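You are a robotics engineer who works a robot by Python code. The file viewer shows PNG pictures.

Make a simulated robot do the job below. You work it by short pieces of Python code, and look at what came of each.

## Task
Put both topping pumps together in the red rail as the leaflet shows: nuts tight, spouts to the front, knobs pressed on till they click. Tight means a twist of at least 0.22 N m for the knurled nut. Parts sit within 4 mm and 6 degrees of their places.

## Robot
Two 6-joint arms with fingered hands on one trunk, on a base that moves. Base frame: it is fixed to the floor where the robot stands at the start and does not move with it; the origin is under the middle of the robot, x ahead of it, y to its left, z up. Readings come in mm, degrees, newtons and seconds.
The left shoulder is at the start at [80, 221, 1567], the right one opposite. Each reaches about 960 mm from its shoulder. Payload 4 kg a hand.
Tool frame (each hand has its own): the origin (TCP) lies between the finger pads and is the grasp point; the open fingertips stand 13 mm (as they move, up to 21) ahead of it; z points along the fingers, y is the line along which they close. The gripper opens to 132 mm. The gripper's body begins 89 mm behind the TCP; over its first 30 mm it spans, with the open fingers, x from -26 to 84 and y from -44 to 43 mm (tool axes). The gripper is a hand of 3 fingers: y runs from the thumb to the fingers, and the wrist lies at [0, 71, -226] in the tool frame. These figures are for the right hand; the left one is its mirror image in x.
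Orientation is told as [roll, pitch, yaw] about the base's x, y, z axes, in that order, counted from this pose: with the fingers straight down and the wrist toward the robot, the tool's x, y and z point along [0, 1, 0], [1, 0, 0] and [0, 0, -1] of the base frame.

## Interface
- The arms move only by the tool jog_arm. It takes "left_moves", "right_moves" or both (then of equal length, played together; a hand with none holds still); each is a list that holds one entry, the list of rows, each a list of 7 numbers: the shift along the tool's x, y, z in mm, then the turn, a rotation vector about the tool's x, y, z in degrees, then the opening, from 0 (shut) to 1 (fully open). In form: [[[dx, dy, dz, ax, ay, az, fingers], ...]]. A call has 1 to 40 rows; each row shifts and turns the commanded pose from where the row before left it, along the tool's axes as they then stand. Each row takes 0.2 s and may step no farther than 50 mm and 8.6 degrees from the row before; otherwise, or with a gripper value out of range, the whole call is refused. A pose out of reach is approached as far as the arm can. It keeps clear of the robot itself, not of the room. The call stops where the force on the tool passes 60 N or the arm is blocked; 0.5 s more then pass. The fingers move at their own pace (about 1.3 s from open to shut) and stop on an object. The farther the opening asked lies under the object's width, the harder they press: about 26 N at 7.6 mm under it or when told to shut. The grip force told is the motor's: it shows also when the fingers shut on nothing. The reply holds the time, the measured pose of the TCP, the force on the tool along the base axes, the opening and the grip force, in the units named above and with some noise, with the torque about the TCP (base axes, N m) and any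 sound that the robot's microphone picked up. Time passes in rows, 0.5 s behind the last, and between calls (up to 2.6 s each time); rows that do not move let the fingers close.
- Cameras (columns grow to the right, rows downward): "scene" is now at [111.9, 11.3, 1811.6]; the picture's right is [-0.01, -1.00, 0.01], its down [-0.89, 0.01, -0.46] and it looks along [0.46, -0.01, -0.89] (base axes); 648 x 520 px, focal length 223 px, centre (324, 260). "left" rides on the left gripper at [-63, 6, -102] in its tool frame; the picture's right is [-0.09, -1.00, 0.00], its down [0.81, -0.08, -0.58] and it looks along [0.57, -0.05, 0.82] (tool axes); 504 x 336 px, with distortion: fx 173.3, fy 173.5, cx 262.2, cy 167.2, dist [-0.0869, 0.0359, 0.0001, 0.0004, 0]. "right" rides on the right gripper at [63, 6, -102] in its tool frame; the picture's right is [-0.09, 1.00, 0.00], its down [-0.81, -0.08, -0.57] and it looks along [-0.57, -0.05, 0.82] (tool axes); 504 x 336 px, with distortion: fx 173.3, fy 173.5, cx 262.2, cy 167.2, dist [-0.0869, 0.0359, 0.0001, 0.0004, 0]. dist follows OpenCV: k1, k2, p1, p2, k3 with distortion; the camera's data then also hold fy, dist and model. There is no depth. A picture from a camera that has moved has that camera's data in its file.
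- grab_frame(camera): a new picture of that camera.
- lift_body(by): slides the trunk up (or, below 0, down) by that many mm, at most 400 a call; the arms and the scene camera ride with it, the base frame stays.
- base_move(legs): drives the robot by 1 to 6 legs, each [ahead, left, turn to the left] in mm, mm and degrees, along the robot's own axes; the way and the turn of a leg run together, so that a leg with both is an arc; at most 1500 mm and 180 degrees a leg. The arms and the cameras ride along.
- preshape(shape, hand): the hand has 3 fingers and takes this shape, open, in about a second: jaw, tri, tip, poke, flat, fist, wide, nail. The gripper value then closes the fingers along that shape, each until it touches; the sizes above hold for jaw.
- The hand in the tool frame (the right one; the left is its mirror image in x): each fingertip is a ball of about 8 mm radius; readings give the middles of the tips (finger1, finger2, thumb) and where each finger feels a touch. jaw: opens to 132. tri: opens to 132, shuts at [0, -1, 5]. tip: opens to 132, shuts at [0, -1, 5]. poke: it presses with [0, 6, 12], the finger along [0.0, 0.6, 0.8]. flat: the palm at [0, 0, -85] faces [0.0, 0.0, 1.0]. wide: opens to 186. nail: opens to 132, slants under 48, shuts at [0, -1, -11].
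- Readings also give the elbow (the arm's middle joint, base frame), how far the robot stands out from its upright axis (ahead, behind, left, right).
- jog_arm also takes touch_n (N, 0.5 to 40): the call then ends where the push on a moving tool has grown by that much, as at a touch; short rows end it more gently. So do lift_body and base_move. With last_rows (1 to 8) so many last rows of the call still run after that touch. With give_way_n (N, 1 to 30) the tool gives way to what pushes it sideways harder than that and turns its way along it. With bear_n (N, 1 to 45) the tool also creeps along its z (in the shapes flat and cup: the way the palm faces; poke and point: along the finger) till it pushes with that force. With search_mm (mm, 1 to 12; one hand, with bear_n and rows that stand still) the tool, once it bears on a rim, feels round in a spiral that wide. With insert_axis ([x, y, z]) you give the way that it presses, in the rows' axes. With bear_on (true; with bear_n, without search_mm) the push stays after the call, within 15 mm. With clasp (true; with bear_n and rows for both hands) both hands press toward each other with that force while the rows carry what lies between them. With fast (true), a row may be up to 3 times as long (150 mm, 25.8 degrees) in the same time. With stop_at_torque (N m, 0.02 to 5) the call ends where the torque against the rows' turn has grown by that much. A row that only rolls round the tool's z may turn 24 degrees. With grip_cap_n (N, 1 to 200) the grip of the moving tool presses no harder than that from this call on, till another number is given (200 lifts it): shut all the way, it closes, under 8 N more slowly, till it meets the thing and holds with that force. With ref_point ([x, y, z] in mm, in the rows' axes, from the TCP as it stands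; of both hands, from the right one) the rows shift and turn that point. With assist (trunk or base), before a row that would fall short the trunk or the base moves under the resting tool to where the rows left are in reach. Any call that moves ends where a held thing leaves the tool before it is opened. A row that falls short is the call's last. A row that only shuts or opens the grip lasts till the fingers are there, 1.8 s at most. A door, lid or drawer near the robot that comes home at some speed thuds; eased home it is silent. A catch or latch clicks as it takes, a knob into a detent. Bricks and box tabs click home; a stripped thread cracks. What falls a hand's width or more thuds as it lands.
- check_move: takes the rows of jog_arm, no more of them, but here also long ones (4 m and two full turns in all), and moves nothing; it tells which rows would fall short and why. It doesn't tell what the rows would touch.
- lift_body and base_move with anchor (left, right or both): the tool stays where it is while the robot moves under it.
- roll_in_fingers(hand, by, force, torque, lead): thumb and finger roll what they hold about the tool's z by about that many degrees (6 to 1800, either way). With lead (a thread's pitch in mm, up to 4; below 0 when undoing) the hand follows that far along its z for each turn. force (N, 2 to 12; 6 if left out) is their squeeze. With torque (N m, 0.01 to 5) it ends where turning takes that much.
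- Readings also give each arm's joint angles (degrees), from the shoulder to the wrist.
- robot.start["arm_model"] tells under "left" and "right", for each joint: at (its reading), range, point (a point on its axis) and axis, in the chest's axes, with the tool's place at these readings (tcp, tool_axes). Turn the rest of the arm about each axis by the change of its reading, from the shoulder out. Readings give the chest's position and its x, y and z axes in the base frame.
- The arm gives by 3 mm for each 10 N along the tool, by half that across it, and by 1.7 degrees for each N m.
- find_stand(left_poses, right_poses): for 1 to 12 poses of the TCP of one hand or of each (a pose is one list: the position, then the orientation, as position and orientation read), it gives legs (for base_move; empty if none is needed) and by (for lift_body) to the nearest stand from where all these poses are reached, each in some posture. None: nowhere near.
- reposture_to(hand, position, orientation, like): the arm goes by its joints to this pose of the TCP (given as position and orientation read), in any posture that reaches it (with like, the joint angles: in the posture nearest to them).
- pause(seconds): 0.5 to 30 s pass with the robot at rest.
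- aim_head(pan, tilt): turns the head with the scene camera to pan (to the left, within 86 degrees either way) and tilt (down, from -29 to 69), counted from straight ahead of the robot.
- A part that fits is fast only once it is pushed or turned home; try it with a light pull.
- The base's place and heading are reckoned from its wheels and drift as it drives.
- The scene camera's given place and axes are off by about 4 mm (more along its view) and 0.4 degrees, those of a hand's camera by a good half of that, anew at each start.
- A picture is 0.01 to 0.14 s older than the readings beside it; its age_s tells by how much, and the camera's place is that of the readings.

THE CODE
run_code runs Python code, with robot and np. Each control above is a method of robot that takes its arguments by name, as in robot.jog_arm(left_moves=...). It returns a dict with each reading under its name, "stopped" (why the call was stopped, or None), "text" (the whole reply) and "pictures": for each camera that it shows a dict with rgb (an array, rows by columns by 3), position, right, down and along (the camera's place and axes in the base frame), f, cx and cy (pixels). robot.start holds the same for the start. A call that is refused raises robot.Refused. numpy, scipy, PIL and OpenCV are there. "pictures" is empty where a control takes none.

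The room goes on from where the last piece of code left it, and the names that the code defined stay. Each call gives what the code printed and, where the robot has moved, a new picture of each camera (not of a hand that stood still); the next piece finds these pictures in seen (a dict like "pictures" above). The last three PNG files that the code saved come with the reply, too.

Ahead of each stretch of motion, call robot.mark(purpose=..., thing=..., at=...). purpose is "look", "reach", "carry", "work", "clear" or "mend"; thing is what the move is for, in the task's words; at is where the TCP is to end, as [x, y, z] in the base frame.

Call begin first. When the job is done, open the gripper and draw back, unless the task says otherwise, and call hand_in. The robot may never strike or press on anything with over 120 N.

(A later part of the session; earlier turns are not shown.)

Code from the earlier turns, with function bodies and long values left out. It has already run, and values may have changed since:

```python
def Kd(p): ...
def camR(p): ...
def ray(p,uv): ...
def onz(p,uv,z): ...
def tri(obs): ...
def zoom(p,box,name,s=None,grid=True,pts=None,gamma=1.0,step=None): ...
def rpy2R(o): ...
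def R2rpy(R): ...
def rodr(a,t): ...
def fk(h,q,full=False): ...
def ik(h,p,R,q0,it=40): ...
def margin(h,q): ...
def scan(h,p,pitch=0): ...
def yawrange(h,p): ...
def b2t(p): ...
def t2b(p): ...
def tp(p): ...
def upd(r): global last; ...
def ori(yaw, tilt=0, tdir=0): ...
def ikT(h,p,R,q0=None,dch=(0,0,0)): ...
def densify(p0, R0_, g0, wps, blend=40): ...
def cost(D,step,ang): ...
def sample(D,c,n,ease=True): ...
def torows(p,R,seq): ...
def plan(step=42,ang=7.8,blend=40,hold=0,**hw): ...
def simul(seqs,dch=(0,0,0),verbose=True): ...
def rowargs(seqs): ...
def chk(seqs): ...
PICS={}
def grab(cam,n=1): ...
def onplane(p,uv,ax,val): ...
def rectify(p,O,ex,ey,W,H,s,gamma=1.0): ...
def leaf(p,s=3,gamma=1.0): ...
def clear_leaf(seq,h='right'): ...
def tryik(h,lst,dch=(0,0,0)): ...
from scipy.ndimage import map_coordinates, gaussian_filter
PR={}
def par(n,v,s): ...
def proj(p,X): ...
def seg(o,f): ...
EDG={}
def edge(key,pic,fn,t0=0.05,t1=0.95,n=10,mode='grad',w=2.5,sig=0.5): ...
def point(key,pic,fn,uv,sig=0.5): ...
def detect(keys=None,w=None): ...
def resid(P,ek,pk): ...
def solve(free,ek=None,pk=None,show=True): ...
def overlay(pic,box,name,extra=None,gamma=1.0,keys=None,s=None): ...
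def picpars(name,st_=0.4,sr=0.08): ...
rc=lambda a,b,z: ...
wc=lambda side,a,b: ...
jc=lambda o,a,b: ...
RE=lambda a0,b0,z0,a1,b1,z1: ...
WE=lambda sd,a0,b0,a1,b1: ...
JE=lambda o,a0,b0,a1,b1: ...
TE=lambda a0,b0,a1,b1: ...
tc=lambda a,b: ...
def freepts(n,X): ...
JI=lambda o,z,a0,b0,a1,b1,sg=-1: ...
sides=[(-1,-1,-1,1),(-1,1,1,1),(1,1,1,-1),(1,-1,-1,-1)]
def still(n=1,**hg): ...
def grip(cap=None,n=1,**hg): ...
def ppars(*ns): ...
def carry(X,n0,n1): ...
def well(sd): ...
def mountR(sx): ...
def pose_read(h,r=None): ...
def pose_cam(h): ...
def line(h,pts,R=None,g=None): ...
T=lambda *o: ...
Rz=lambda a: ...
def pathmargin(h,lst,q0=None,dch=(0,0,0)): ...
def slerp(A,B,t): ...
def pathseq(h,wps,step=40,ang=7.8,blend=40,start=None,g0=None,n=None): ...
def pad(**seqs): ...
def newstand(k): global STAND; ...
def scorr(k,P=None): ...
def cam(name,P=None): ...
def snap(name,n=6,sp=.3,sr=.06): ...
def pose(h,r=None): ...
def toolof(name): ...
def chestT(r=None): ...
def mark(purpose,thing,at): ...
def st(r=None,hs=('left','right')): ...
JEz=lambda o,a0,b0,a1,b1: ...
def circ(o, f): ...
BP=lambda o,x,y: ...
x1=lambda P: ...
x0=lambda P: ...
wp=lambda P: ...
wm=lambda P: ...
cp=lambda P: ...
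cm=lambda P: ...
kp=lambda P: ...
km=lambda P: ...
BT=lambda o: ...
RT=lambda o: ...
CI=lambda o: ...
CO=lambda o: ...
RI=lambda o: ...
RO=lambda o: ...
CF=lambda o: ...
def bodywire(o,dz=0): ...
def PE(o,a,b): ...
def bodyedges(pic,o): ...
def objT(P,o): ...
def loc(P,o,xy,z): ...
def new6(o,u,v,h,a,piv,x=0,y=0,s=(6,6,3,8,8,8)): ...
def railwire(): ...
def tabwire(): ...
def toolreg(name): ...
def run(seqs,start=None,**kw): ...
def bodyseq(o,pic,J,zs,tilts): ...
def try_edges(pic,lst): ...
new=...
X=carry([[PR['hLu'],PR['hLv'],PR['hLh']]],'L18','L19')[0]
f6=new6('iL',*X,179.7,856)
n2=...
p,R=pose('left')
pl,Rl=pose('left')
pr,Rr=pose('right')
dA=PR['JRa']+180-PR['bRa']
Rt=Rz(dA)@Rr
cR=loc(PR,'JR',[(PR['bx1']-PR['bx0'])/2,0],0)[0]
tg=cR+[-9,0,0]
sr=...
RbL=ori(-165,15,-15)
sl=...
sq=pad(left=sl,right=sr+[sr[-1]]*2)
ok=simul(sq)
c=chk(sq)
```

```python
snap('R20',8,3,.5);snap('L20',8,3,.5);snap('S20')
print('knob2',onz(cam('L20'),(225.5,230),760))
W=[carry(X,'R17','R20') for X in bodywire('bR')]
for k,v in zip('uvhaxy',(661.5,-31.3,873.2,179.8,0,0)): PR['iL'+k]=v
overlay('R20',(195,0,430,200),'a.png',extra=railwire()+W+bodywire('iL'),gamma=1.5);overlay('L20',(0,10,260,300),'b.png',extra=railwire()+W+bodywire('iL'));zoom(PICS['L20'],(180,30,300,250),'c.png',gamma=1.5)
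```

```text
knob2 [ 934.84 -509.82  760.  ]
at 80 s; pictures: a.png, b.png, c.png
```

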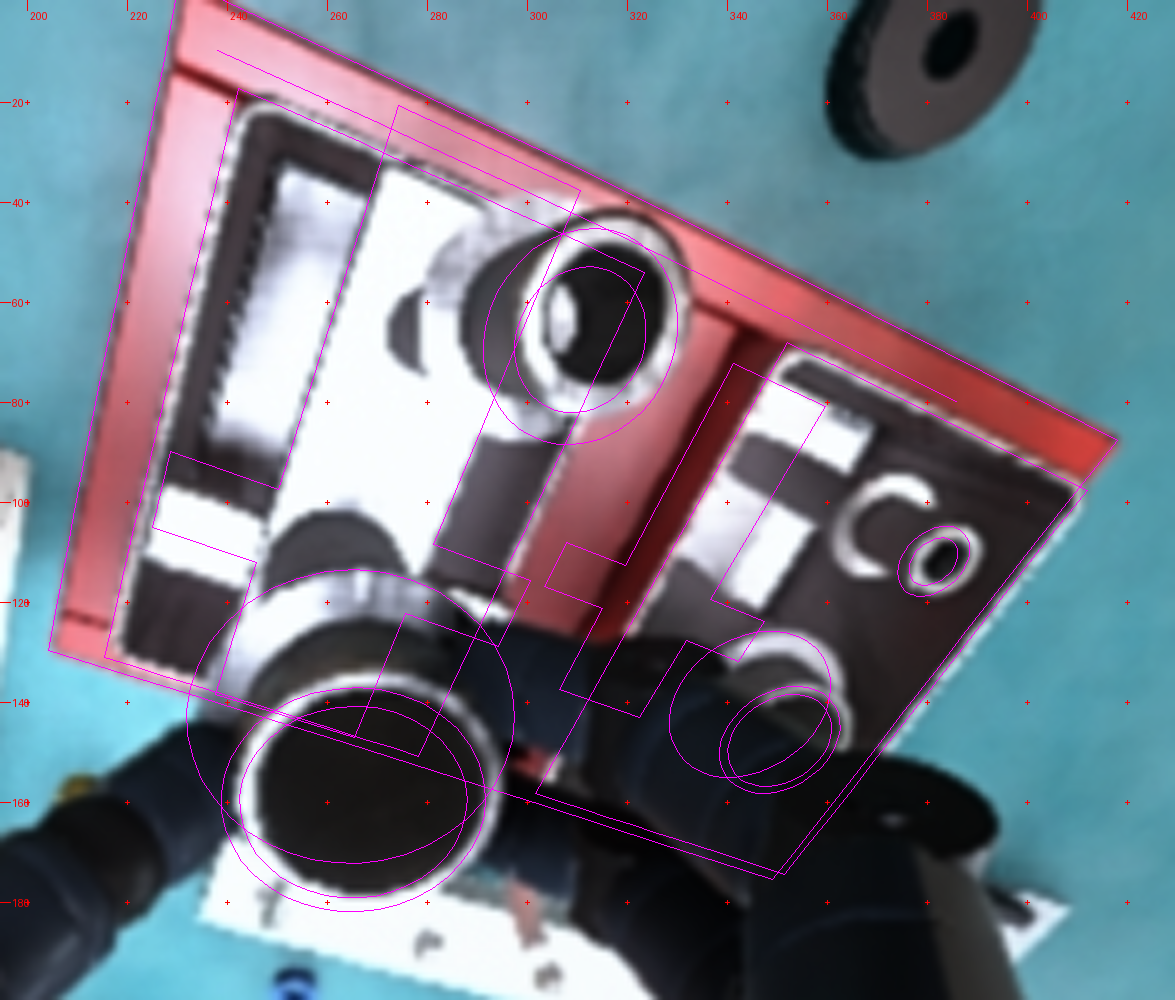

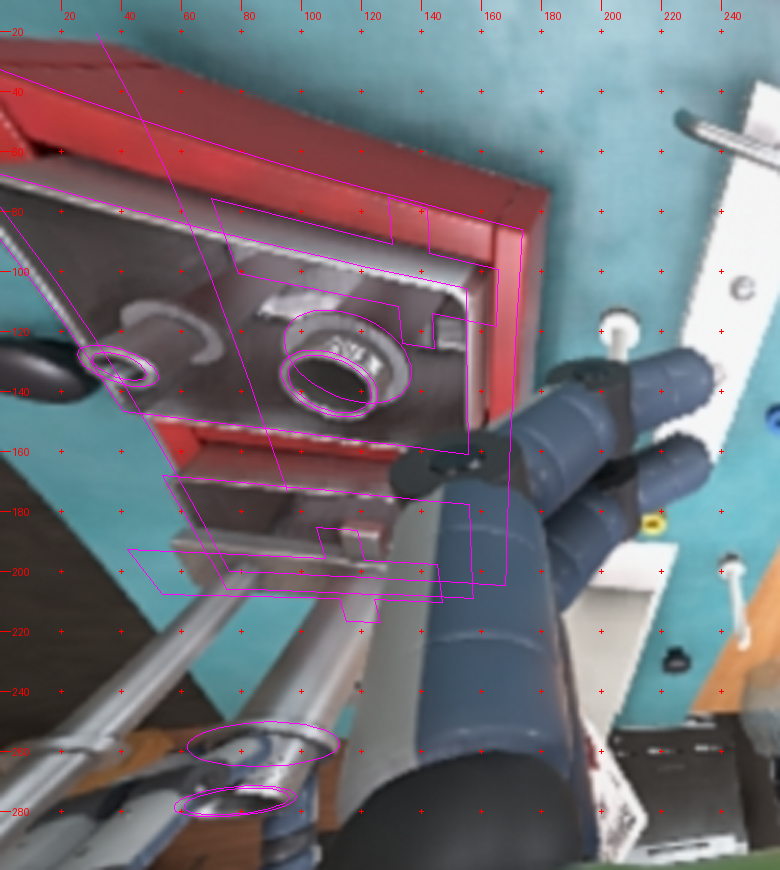

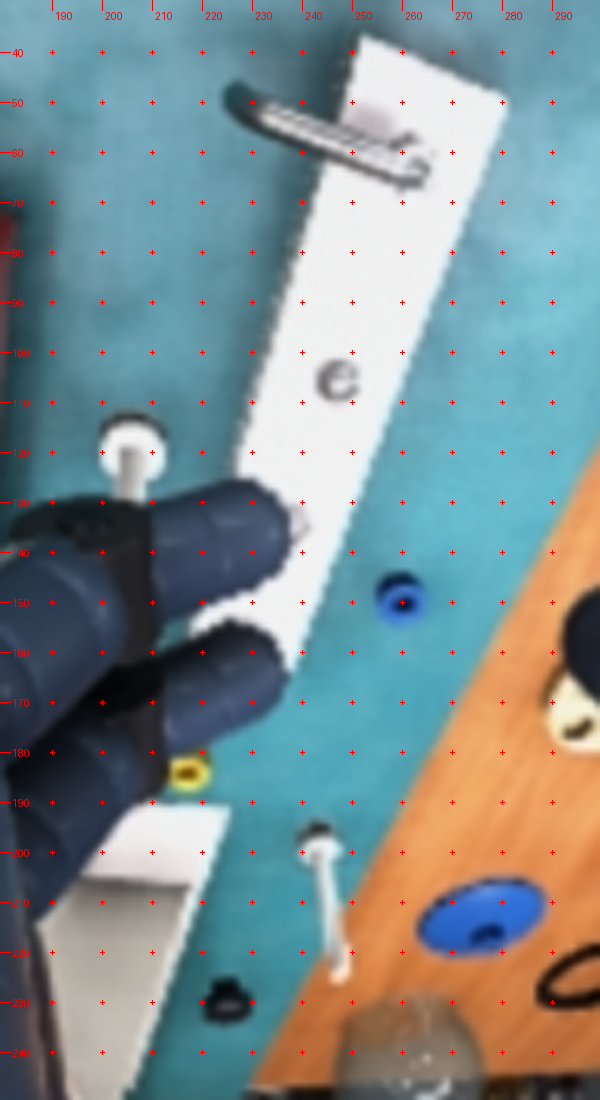

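```python
reg=try_edges('R20',[(RE(-1,1,'rz',-1,-1,'rz'),.03,.3,5,'red',3),(RE(-1,1,'rz',-1,-1,'rz'),.68,.95,5,'red',3),(RE(-1,-1,'rz',1,-1,'rz'),.1,.95,10,'red',3),(RE(1,-1,'rz',1,1,'rz'),.01,.15,4,'red',3),(RE(-1,1,'rz',1,1,'rz'),.01,.08,2,'red',3),
 (JEz('JL',*sides[0]),.15,.85,6,'ridge',3),(JEz('JL',*sides[1]),.15,.6,6,'ridge',3),(JEz('JR',*sides[0]),.12,.3,4,'ridge',3),(JEz('JR',*sides[3]),.3,.85,8,'ridge',3),(JEz('JR',*sides[1]),.5,.7,4,'ridge',3),(JEz('JR',*sides[2]),.75,.9,3,'ridge',3),(TE(1,-1,1,1),.4,.55,5,'grad',3)])
for it in range(3): detect(reg,w=None if it==0 else 2);solve(ppars('R20')+['JRu','JRv','JRa'],reg+[k for k in EDG if k.startswith('L18_K')],[],show=it==2)
print([round(PR[k],2) for k in ppars('R20')])
X=carry([[PR['bRu'],PR['bRv'],856]],'R17','R20')[0];f6=new6('hR',*X,179.7,856,y=5)
for i,(fn,uv) in enumerate([(RT('hR'),(315.5,62.3)),(BT('hR'),(268,157.5)),(BP('hR',kp,cp),(226.5,96.5)),(BP('hR',km,cp),(223.5,111)),(BP('hR',x1,wp),(271.5,33)),(BP('hR',kp,wp),(248.5,104))]): point(f'hr{i}','R20',fn,uv,0.8)
hk=[f'hr{i}' for i in range(6)];solve(f6,[],hk)
n2=try_edges('R20',[(CI('hR'),0,.95,20,'grad',2),(RI('hR'),0,.92,12,'grad',2),(PE('hR',(kp,cp),(kp,wp)),.15,.85,5,'grad',2),(PE('hR',(km,cp),(km,wp)),.15,.7,4,'grad',2),(PE('hR',(kp,wp),(x1,wp)),.03,.15,3,'grad',2),(PE('hR',(kp,wm),(x1,wm)),.03,.28,5,'grad',2),(PE('hR',(x1,wp),(x1,wm)),.05,.4,4,'grad',2),(PE('hR',(kp,wm),(kp,cm)),.3,.8,3,'grad',2)])
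for it in range(2): detect(n2);solve(f6,n2,hk[2:],show=it==1)
print('foot centre',loc(PR,'hR',[(PR['bx1']-PR['bx0'])/2,0],741.4))
overlay('R20',(195,0,430,200),'a.png',extra=bodywire('hR'),gamma=1.5);overlay('L20',(0,140,160,300),'b.png',extra=railwire()+bodywire('hR'))
```

```text
JRu=640.89±0.13  JRv=-174.58±0.21  JRa=-0.32±0.26
rms px {'R20_9x': 0.7, 'R20_11x': 0.77}
[-1.63, -1.75, -1.09, -0.38, -0.06, 0.13]
hRu=649.26±0.30  hRv=-172.29±0.48  hRh=994.05±0.99  hRa=178.44±0.48  hRx=0.39±0.32  hRy=6.20±0.28
rms px {}
hRu=649.44±0.08  hRv=-171.92±0.11  hRh=995.07±0.22  hRa=179.02±0.14  hRx=0.34±0.11  hRy=5.70±0.08
rms px {'R20_18x': 0.61}
foot centre [[ 641.06 -172.46  879.07]]
at 80 s; pictures: a.png, b.png
```

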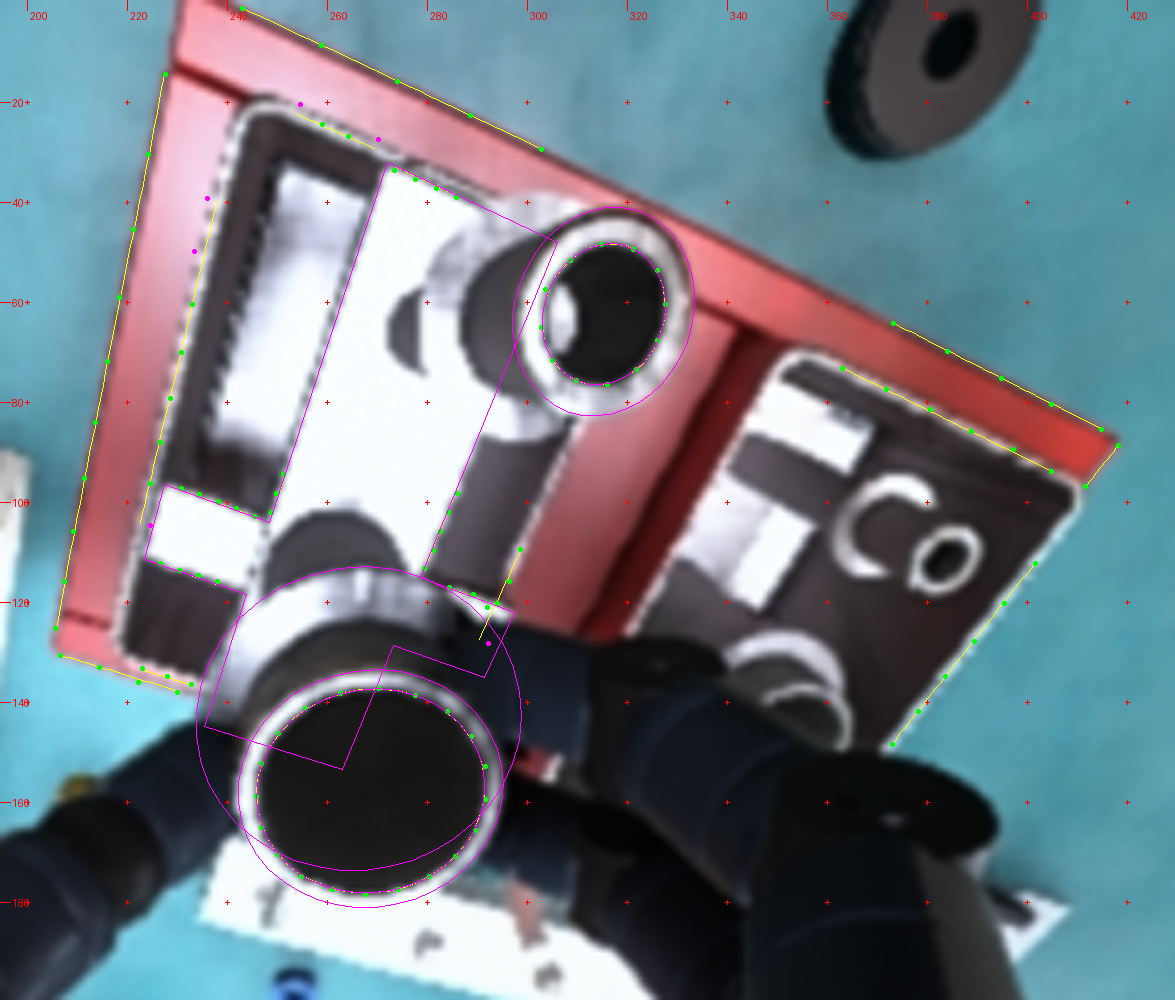

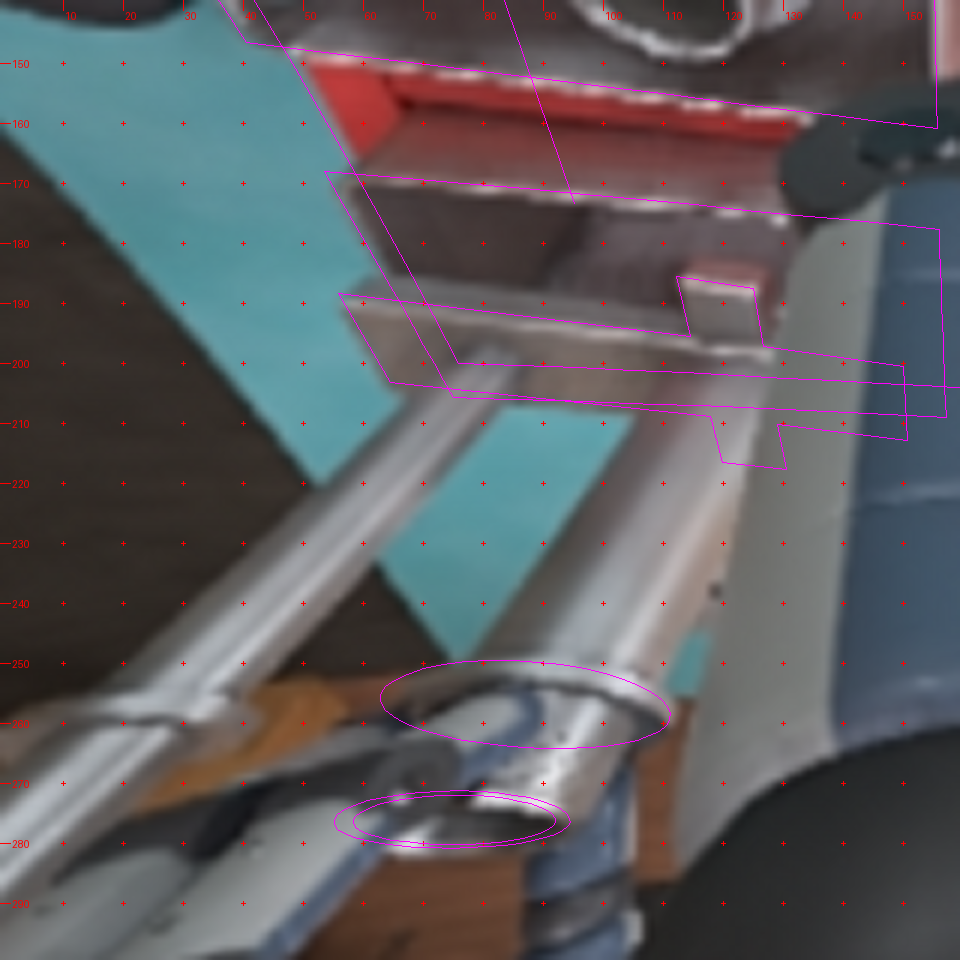

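```python
zs=[877,874,870,866,862,858,853,845,830,815,800,785,772,766,764,762.5,761,759.5,758,756.5,755,753.5]
ty=np.interp(zs,[780,845],[0,PR['hRy']])
s,H0=bodyseq('hR','R20','JR',zs,[(0,t) for t in ty])
if simul({'right':s}):
    mark('carry','right pump body',s[-4][0]);r=run({'right':s},start={'right':H0},touch_n=6)
```

```text
right rows 22 min margin 23.3 at 0 [-9, 1, 0, 105, -37, -92, -113] max err 0.0 end [-8, 7, 0, 78, -37, -78, -103]
right p [ 663.6 -178.1  877.9] rpy [  4.8  -3.3 115.4] F [-0.2  0.7 -3.8] T [ 0.03 -0.06  0.  ] w 29.7 gf 26.3 q [-7, 5, 0, 81, -37, -79, -105] touch [[9.5, 19.2, 4.9], [-9.3, 20.2, 5.9], [-0.2, -14.6, 2.8]]
t 87.0 stopped stopped in row 22 (right hand): the force on the tool changed by as much as was asked; the commanded pose now lies on the row's line, as far along as the tool got chest z 1546.9
at 87 s; pictures: scene, right
```

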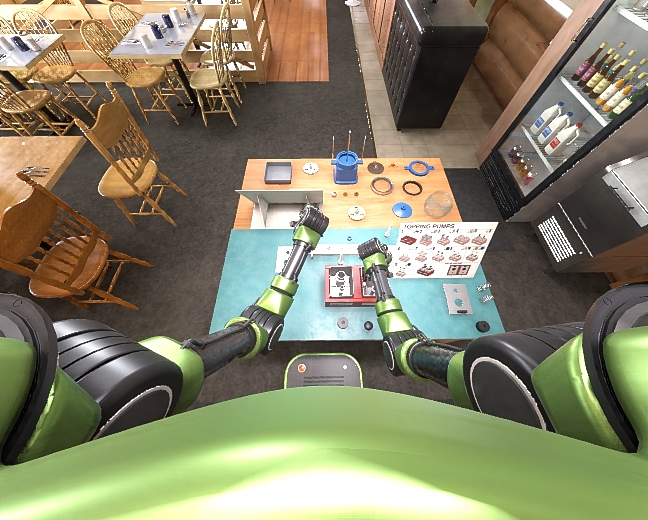

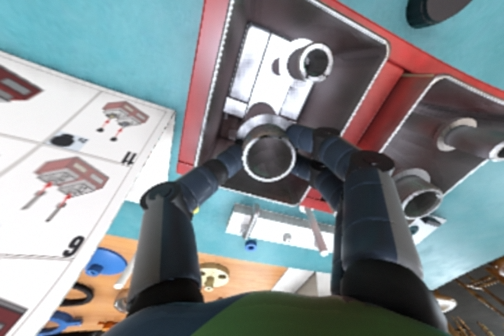

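```python
snap('R21',6,3,.5)
def register(pic,extra=(),show=True,vis=None):
    # try all rail and jar edges, keep the points that agree
    L=[(RE(-1,1,'rz',-1,-1,'rz'),.03,.97,16,'red',3),(RE(-1,-1,'rz',1,-1,'rz'),.05,.95,10,'red',3),(RE(1,-1,'rz',1,1,'rz'),.03,.97,16,'red',3),(RE(-1,1,'rz',1,1,'rz'),.05,.95,10,'red',3)]
    L+=[(JEz(o,*s),.15,.85,8,'ridge',3) for o in ('JL','JR') for s in sides]
    L=[l for i,l in enumerate(L) if vis is None or i in vis]+list(extra)
    for k in [k for k in EDG if k.startswith(pic+'_') and k.endswith('g')]: EDG.pop(k)
    ks=[]
    for i,l in enumerate(L): edge(f'{pic}_{i}g',pic,*l);ks.append(f'{pic}_{i}g')
    for w in (3.5,2.5,1.5,1.5):
        detect(ks,w=w);p=cam(pic)
        for k in ks:
            e=EDG[k];X=e['fn'](PR,e['t']);c=(X-p['position'])@camR(p).T
            e['ok']&=(c[:,2]>0.35*np.linalg.norm(c,axis=1))&~fingermask(pic,e['uv'])
        solve(ppars(pic),ks,[],show=False)
    if show: print(pic,'reg',[round(PR[k],2) for k in ppars(pic)],'n',sum(EDG[k]['ok'].sum() for k in ks))
    return ks
def fingermask(pic,uv):
    img=gaussian_filter(PICS[pic]['rgb'].astype(float),(1.5,1.5,0));u=np.clip(uv[:,0].round().astype(int),0,img.shape[1]-1);v=np.clip(uv[:,1].round().astype(int),0,img.shape[0]-1)
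    c=img[v,u];return ((c[:,2]>c[:,0]+4)&(c.sum(1)<330)&(c[:,1]<c[:,2]))|(c.sum(1)<130)|(v>292)
register('L20');register('R21')
print('rack corners',T(('L20',(251.7,37)),('L11',(263.3,203))),T(('L20',(281,49.5)),('L11',(266.5,219.5))),T(('R4',(410,110)),('L19',(204,217))))
print('ballL',T(('L19',(306.5,226.3)),('L11',(217,218.7)),('L20',(247,105.5)),('L9',(279,232))))
overlay('L20',(0,10,260,300),'a.png');zoom(PICS['R21'],(215,190,345,265),'b.png',gamma=2.5);zoom(PICS['R10'],(60,140,140,220),'c.png')
```

```text
L20 reg [-3.17, 3.81, -3.17, -0.83, 0.05, -0.15] n 66
R21 reg [-0.97, -1.88, 0.18, -0.13, 0.04, 0.09] n 68
rack corners (array([831.37, 132.84, 766.99]), [1.3508176755855072, 1.3508176755854555]) (array([885.58, 131.8 , 769.6 ]), [0.01644814094581972, 0.016448140945868137]) (array([ 829.26, -166.6 ,  765.23]), [2.1373851537751394, 2.1373851537752864])
ballL (array([857.98,  18.25, 774.05]), [0.6268362796432586, 0.9194292214288022, 0.42041257007914157, 0.4474293681408064])
at 87 s; pictures: a.png, b.png, c.png
```

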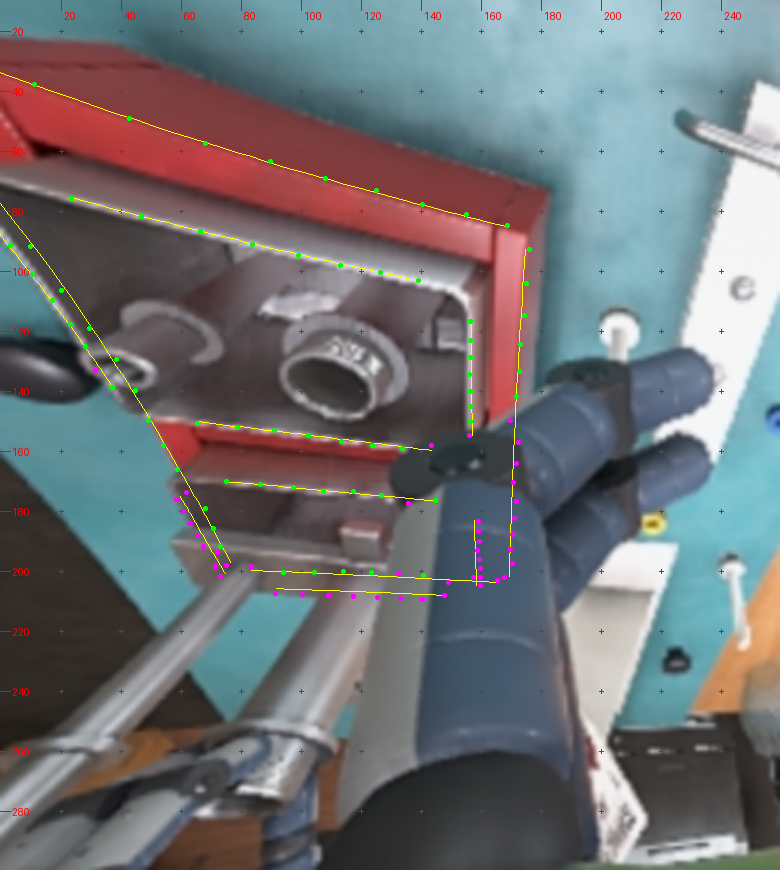

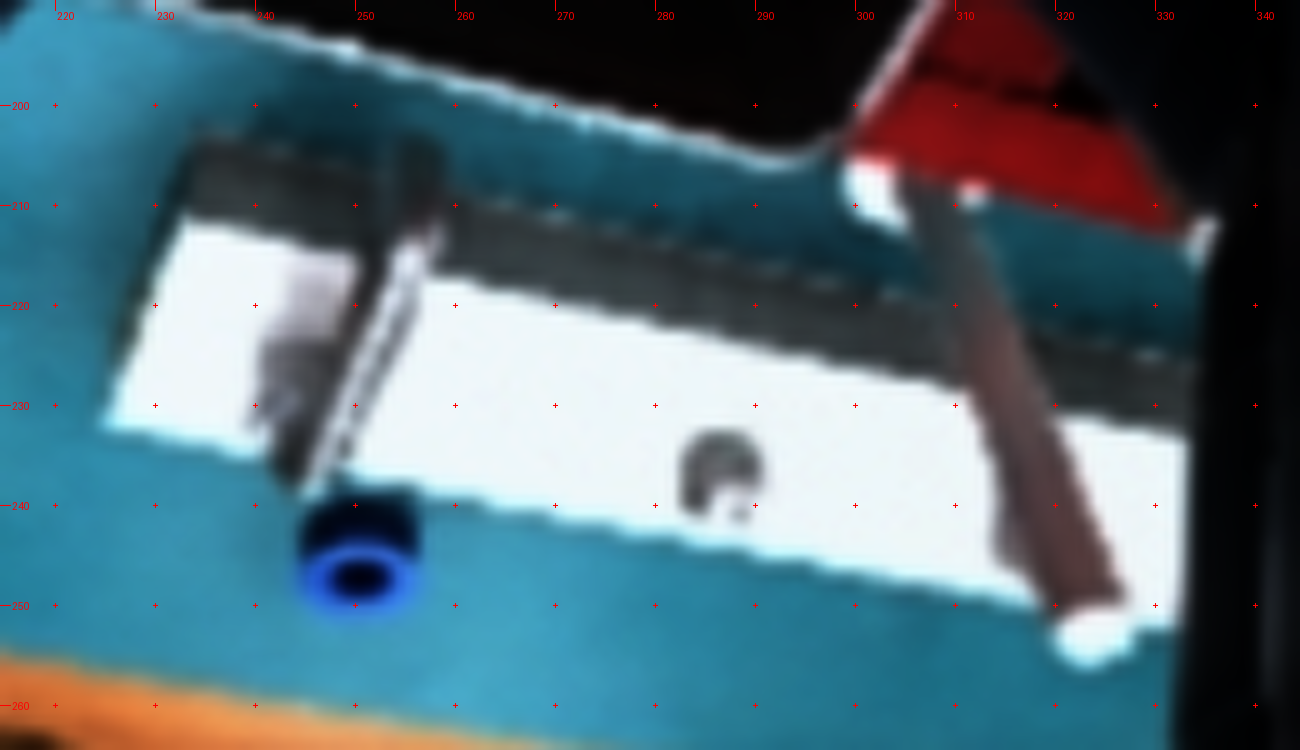

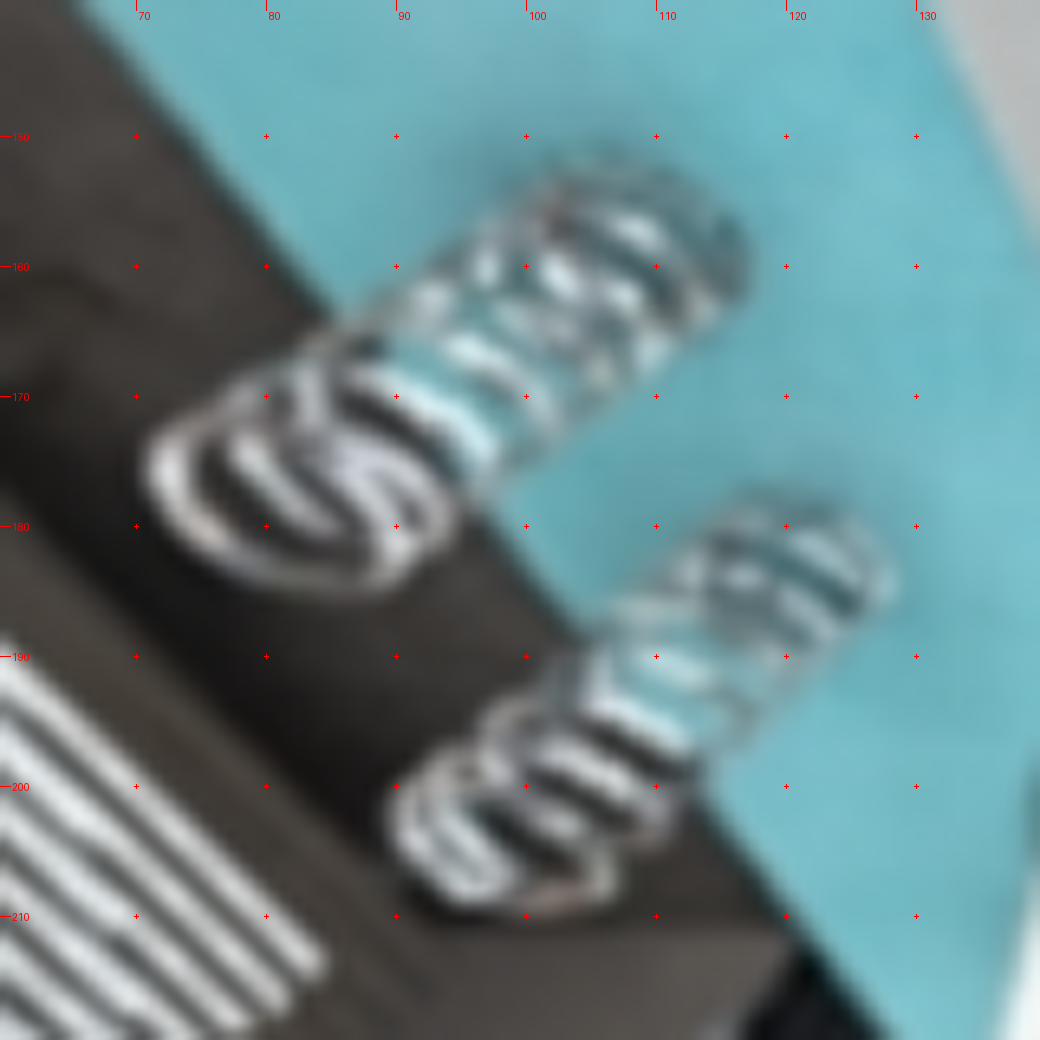

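```python
for n,b,t in (('A',(108.5,158.5),(81,178)),('B',(121,182.5),(98,203))):
    X=onz(cam('R10'),b,742);v=ray(cam('R10'),t);o=cam('R10')['position'];s=np.dot(X[:2]-o[:2],v[:2])/np.dot(v[:2],v[:2]);print(n,X,o+s*v)
print('ballR',T(('L11',(190,222)),('R4',(463,120)),('R21',(286.5,237))))
print('blue',T(('L19',(250,256)),('R21',(250.5,247.3)),('L20',(260,150))))
c0=chestT()[0];print(c0)
def simreach(h,p,Rs,stand):
    # best margin over orientations; elbow must stay bent by 33 deg
    dch=np.array(stand)+[24,-2,0]-c0;sg=1 if h=='right' else -1;best=(-99,None)
    for (yaw,tilt,td) in Rs:
        q=np.array([0,5,0,85,-35,-80,-110.]);sh=np.array([stand[0]+88,stand[1]-sg*221]);psi=np.degrees(np.arctan2(p[1]-sh[1],p[0]-sh[0]));q[0]=-sg*psi
        phi=sg*(yaw-psi);q[6]=-np.clip(phi,20,165)
        q,e=ikT(h,p,ori(yaw,tilt,psi if td is None else td),q,dch)
        m=min(margin(h,q),q[3]-32) if e<1 else -50
        if m>best[0]: best=(round(float(m)),yaw,tilt)
    return best
UP=lambda sg,ys:[(sg*y,0,0) for y in ys]
J={'ballL':('left',[858,18,781],UP(-1,range(120,200,15))),'ballR_l':('left',[857,-52,781],UP(-1,range(120,200,15))),'ballR_r':('right',[857,-52,781],UP(1,range(120,215,15))),
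 'sprA':('right',[590,-712,805],UP(1,range(60,160,15))),'sprB':('right',[655,-722,805],UP(1,range(60,160,15))),'pist2':('left',[786,-41,845],UP(-1,range(120,200,15))),'pist1':('right',[948,-303,845],UP(1,range(120,200,15))),
 'Lhi_r':('right',[661,-31,1000],UP(1,range(120,230,15))),'Lhi_l':('left',[661,-31,1000],UP(-1,range(120,200,15))),'Rhi_r':('right',[661,-175,1000],UP(1,range(120,210,15))),'blue':('left',[935,-95,757],UP(-1,range(120,200,15))),'nutA':('left',[480,-35,760],UP(-1,range(120,230,15))),'knobA':('right',[465,-150,765],UP(1,range(120,240,15))),'nutB':('right',[455,-668,760],UP(1,range(40,150,15)))}
for stand in [(150,53,1350),(230,-135,1400),(230,-135,1350),(270,-135,1400),(250,-100,1350)]:
    print(stand,{k:simreach(h,p,Rs,stand)[:2] for k,(h,p,Rs) in J.items()})
print(onz(cam('L16'),(163,84),300),onz(cam('L16'),(190,44),300))
zoom(PICS['L16'],(0,20,240,220),'a.png',gamma=0.6)
```

```text
A [ 578.3  -716.99  742.  ] [ 578.26 -717.01  799.1 ]
B [ 635.59 -723.34  742.  ] [ 634.06 -724.4   799.3 ]
ballR (array([857.17, -52.52, 773.58]), [0.8793450613871795, 0.6859741520786989, 0.6527449401164878])
blue (array([935.74, -98.2 , 762.39]), [12.874286449507135, 9.242347426497851, 5.153951832452053])
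[ 176.02   52.38 1546.9 ]
(150, 53, 1350) {'ballL': (14, -180), 'ballR_l': (-1, -195), 'ballR_r': (27, 165), 'sprA': (28, 90), 'sprB': (12, 105), 'pist2': (35, -165), 'pist1': (1, 150), 'Lhi_r': (11, 165), 'Lhi_l': (15, -180), 'Rhi_r': (10, 150), 'blue': (-50, -120), 'nutA': (38, -195), 'knobA': (24, 120), 'nutB': (46, 70)}
(230, -135, 1400) {'ballL': (40, -150), 'ballR_l': (36, -150), 'ballR_r': (17, 195), 'sprA': (40, 90), 'sprB': (44, 90), 'pist2': (38, -150), 'pist1': (27, 150), 'Lhi_r': (18, 195), 'Lhi_l': (12, -165), 'Rhi_r': (17, 180), 'blue': (4, -180), 'nutA': (32, -150), 'knobA': (35, 180), 'nutB': (42, 70)}
(230, -135, 1350) {'ballL': (40, -135), 'ballR_l': (45, -150), 'ballR_r': (28, 180), 'sprA': (36, 90), 'sprB': (37, 90), 'pist2': (31, -150), 'pist1': (34, 150), 'Lhi_r': (14, 195), 'Lhi_l': (7, -165), 'Rhi_r': (9, 180), 'blue': (17, -165), 'nutA': (23, -150), 'knobA': (27, 180), 'nutB': (34, 70)}
(270, -135, 1400) {'ballL': (44, -135), 'ballR_l': (45, -150), 'ballR_r': (28, 180), 'sprA': (39, 75), 'sprB': (42, 90), 'pist2': (36, -150), 'pist1': (37, 150), 'Lhi_r': (19, 195), 'Lhi_l': (8, -150), 'Rhi_r': (12, 180), 'blue': (20, -180), 'nutA': (29, -165), 'knobA': (31, 210), 'nutB': (41, 55)}
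(250, -100, 1350) {'ballL': (41, -150), 'ballR_l': (42, -150), 'ballR_r': (36, 165), 'sprA': (33, 75), 'sprB': (37, 90), 'pist2': (29, -150), 'pist1': (38, 135), 'Lhi_r': (12, 195), 'Lhi_l': (6, -180), 'Rhi_r': (7, 180), 'blue': (21, -180), 'nutA': (23, -165), 'knobA': (23, 180), 'nutB': (36, 70)}
[119.55 176.77 300.  ] [259.85 276.77 300.  ]
at 87 s; pictures: a.png
```

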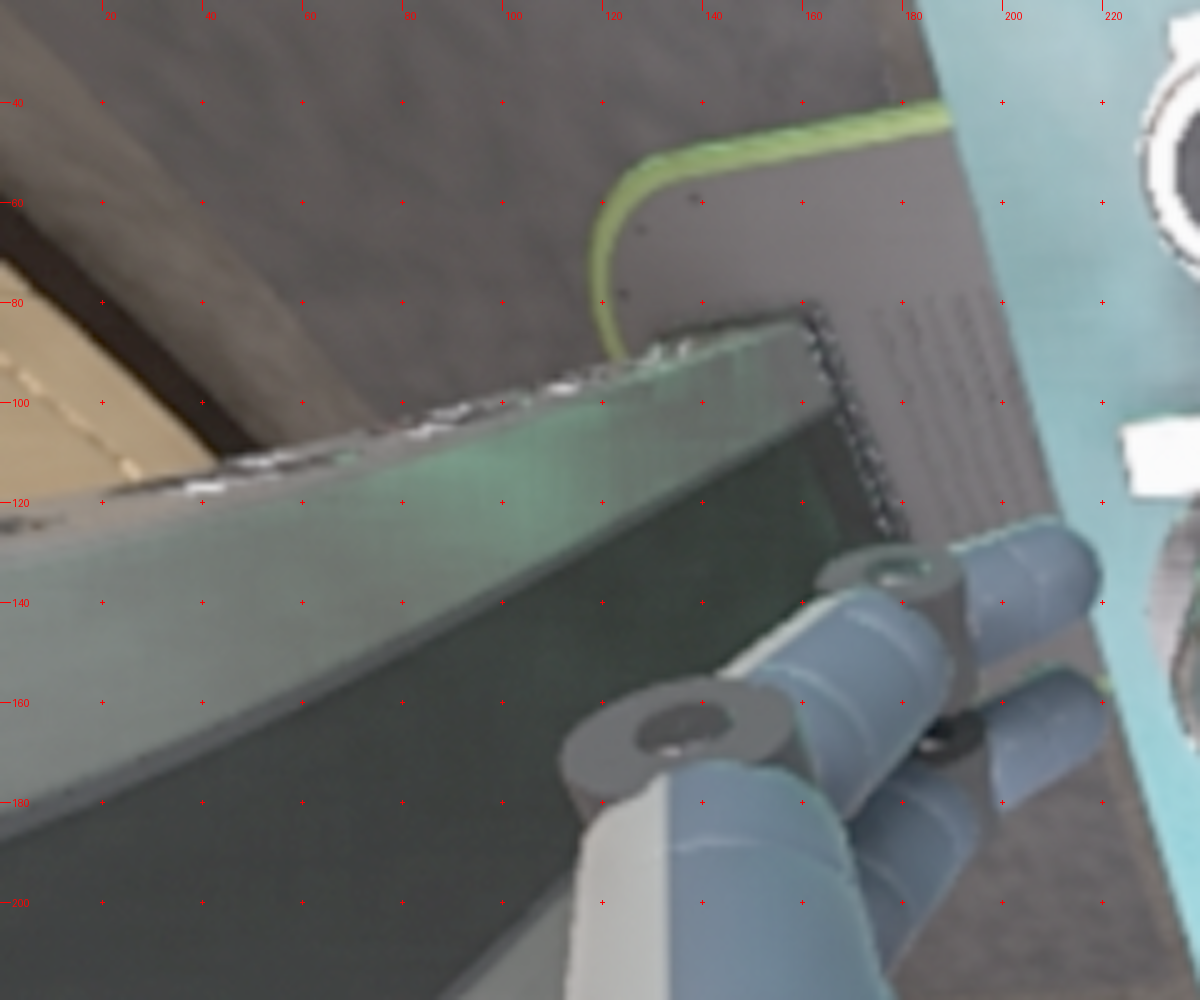

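```python
pr,Rr=pose('right')
sr=[(pr,Rr,0.42)]+pathseq('right',[(pr+[0,0,55],Rr,0.42),([560,-330,1000],None,None),([458,-529,1020],ori(90),0.42)],g0=0.42,blend=35)
sq=pad(right=sr)
if simul(sq):
    mark('clear','right pump body',[458,-529,1020]);r=run(sq)
    mark('reach','balls and springs',[578,-717,1020])
    r=upd(robot.base_move(legs=[[120,-188,0]],anchor='left'));newstand(2);st();print(r['robot x, y, heading'])
```

```text
right rows 14 min margin 26.4 at 4 [2, -2, 0, 103, -36, -89, -116] max err 0.0 end [52, -2, 0, 113, -24, -77, -144]
right p [ 456.9 -527.6 1022.7] rpy [-0.3  0.1 90.1] F [ 0.   0.7 -1.2] T [ 0.03 -0.01  0.03] w 55.3 gf 0.0 q [55, -3, 0, 113, -22, -76, -145] touch None
t 91.2 stopped None chest z 1545.5
left p [ 815.7   78.9 1023.2] rpy [   7.8   12.9 -164.5] F [ 0.7 -0.4 -0.4] T [ 0.03 -0.04  0.  ] w 40.1 gf 0.1 q [-2, -8, 0, 114, -10, -53, -159] touch None
right p [ 575.3 -716.8 1022.7] rpy [-0.2  0.1 90. ] F [ 0.1 -0.4 -0.1] T [-0.03  0.05  0.01] w 55.3 gf 0.1 q [54, -2, 0, 112, -22, -76, -145] touch None
t 96.1 stopped None chest z 1546.6
[296.4, -50.4, 16.7]
at 96 s; pictures: scene, right
```

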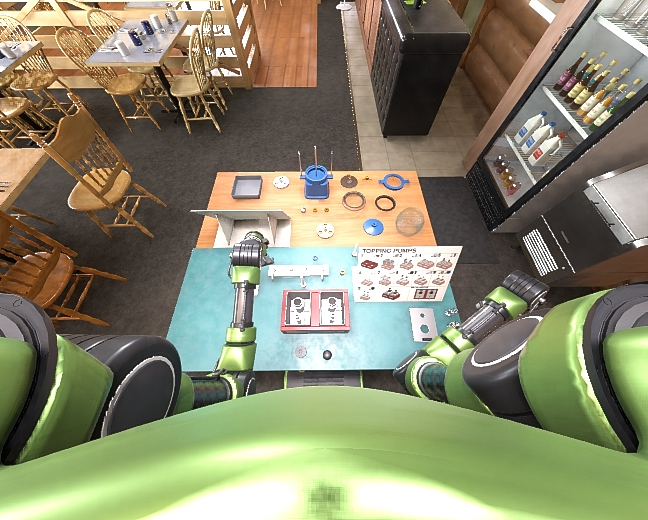

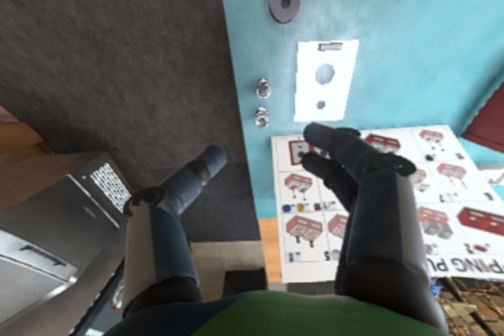

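```python
snap('L22',6,1.5,.25);snap('R22',6,1.5,.25);snap('S22')
mark('reach','ball and spring',[816,79,876])
r=upd(robot.lift_body(by=-147));st()
snap('L23',8,1.5,.25);snap('R23',8,1.5,.25);snap('S23')
zoom(PICS['L23'],(150,0,380,220),'a.png',gamma=2);zoom(PICS['R23'],(200,0,440,200),'b.png');zoom(PICS['S23'],(240,235,390,375),'c.png',gamma=2)
```

```text
left p [815.9  79.8 876.4] rpy [   7.7   12.9 -164.6] F [-0.3 -0.1  0.7] T [ 0.   -0.03 -0.01] w 40.1 gf 0.0 q [-2, -8, 0, 114, -10, -53, -159] touch None
right p [ 575.5 -715.9  876.6] rpy [-0.3  0.2 89.9] F [ 0.2  0.1 -0.4] T [-0.02 -0.01 -0.02] w 55.3 gf 0.0 q [54, -2, 0, 112, -23, -76, -145] touch None
t 98.6 stopped None chest z 1401.4
at 99 s; pictures: scene, right, left, a.png, b.png, c.png
```

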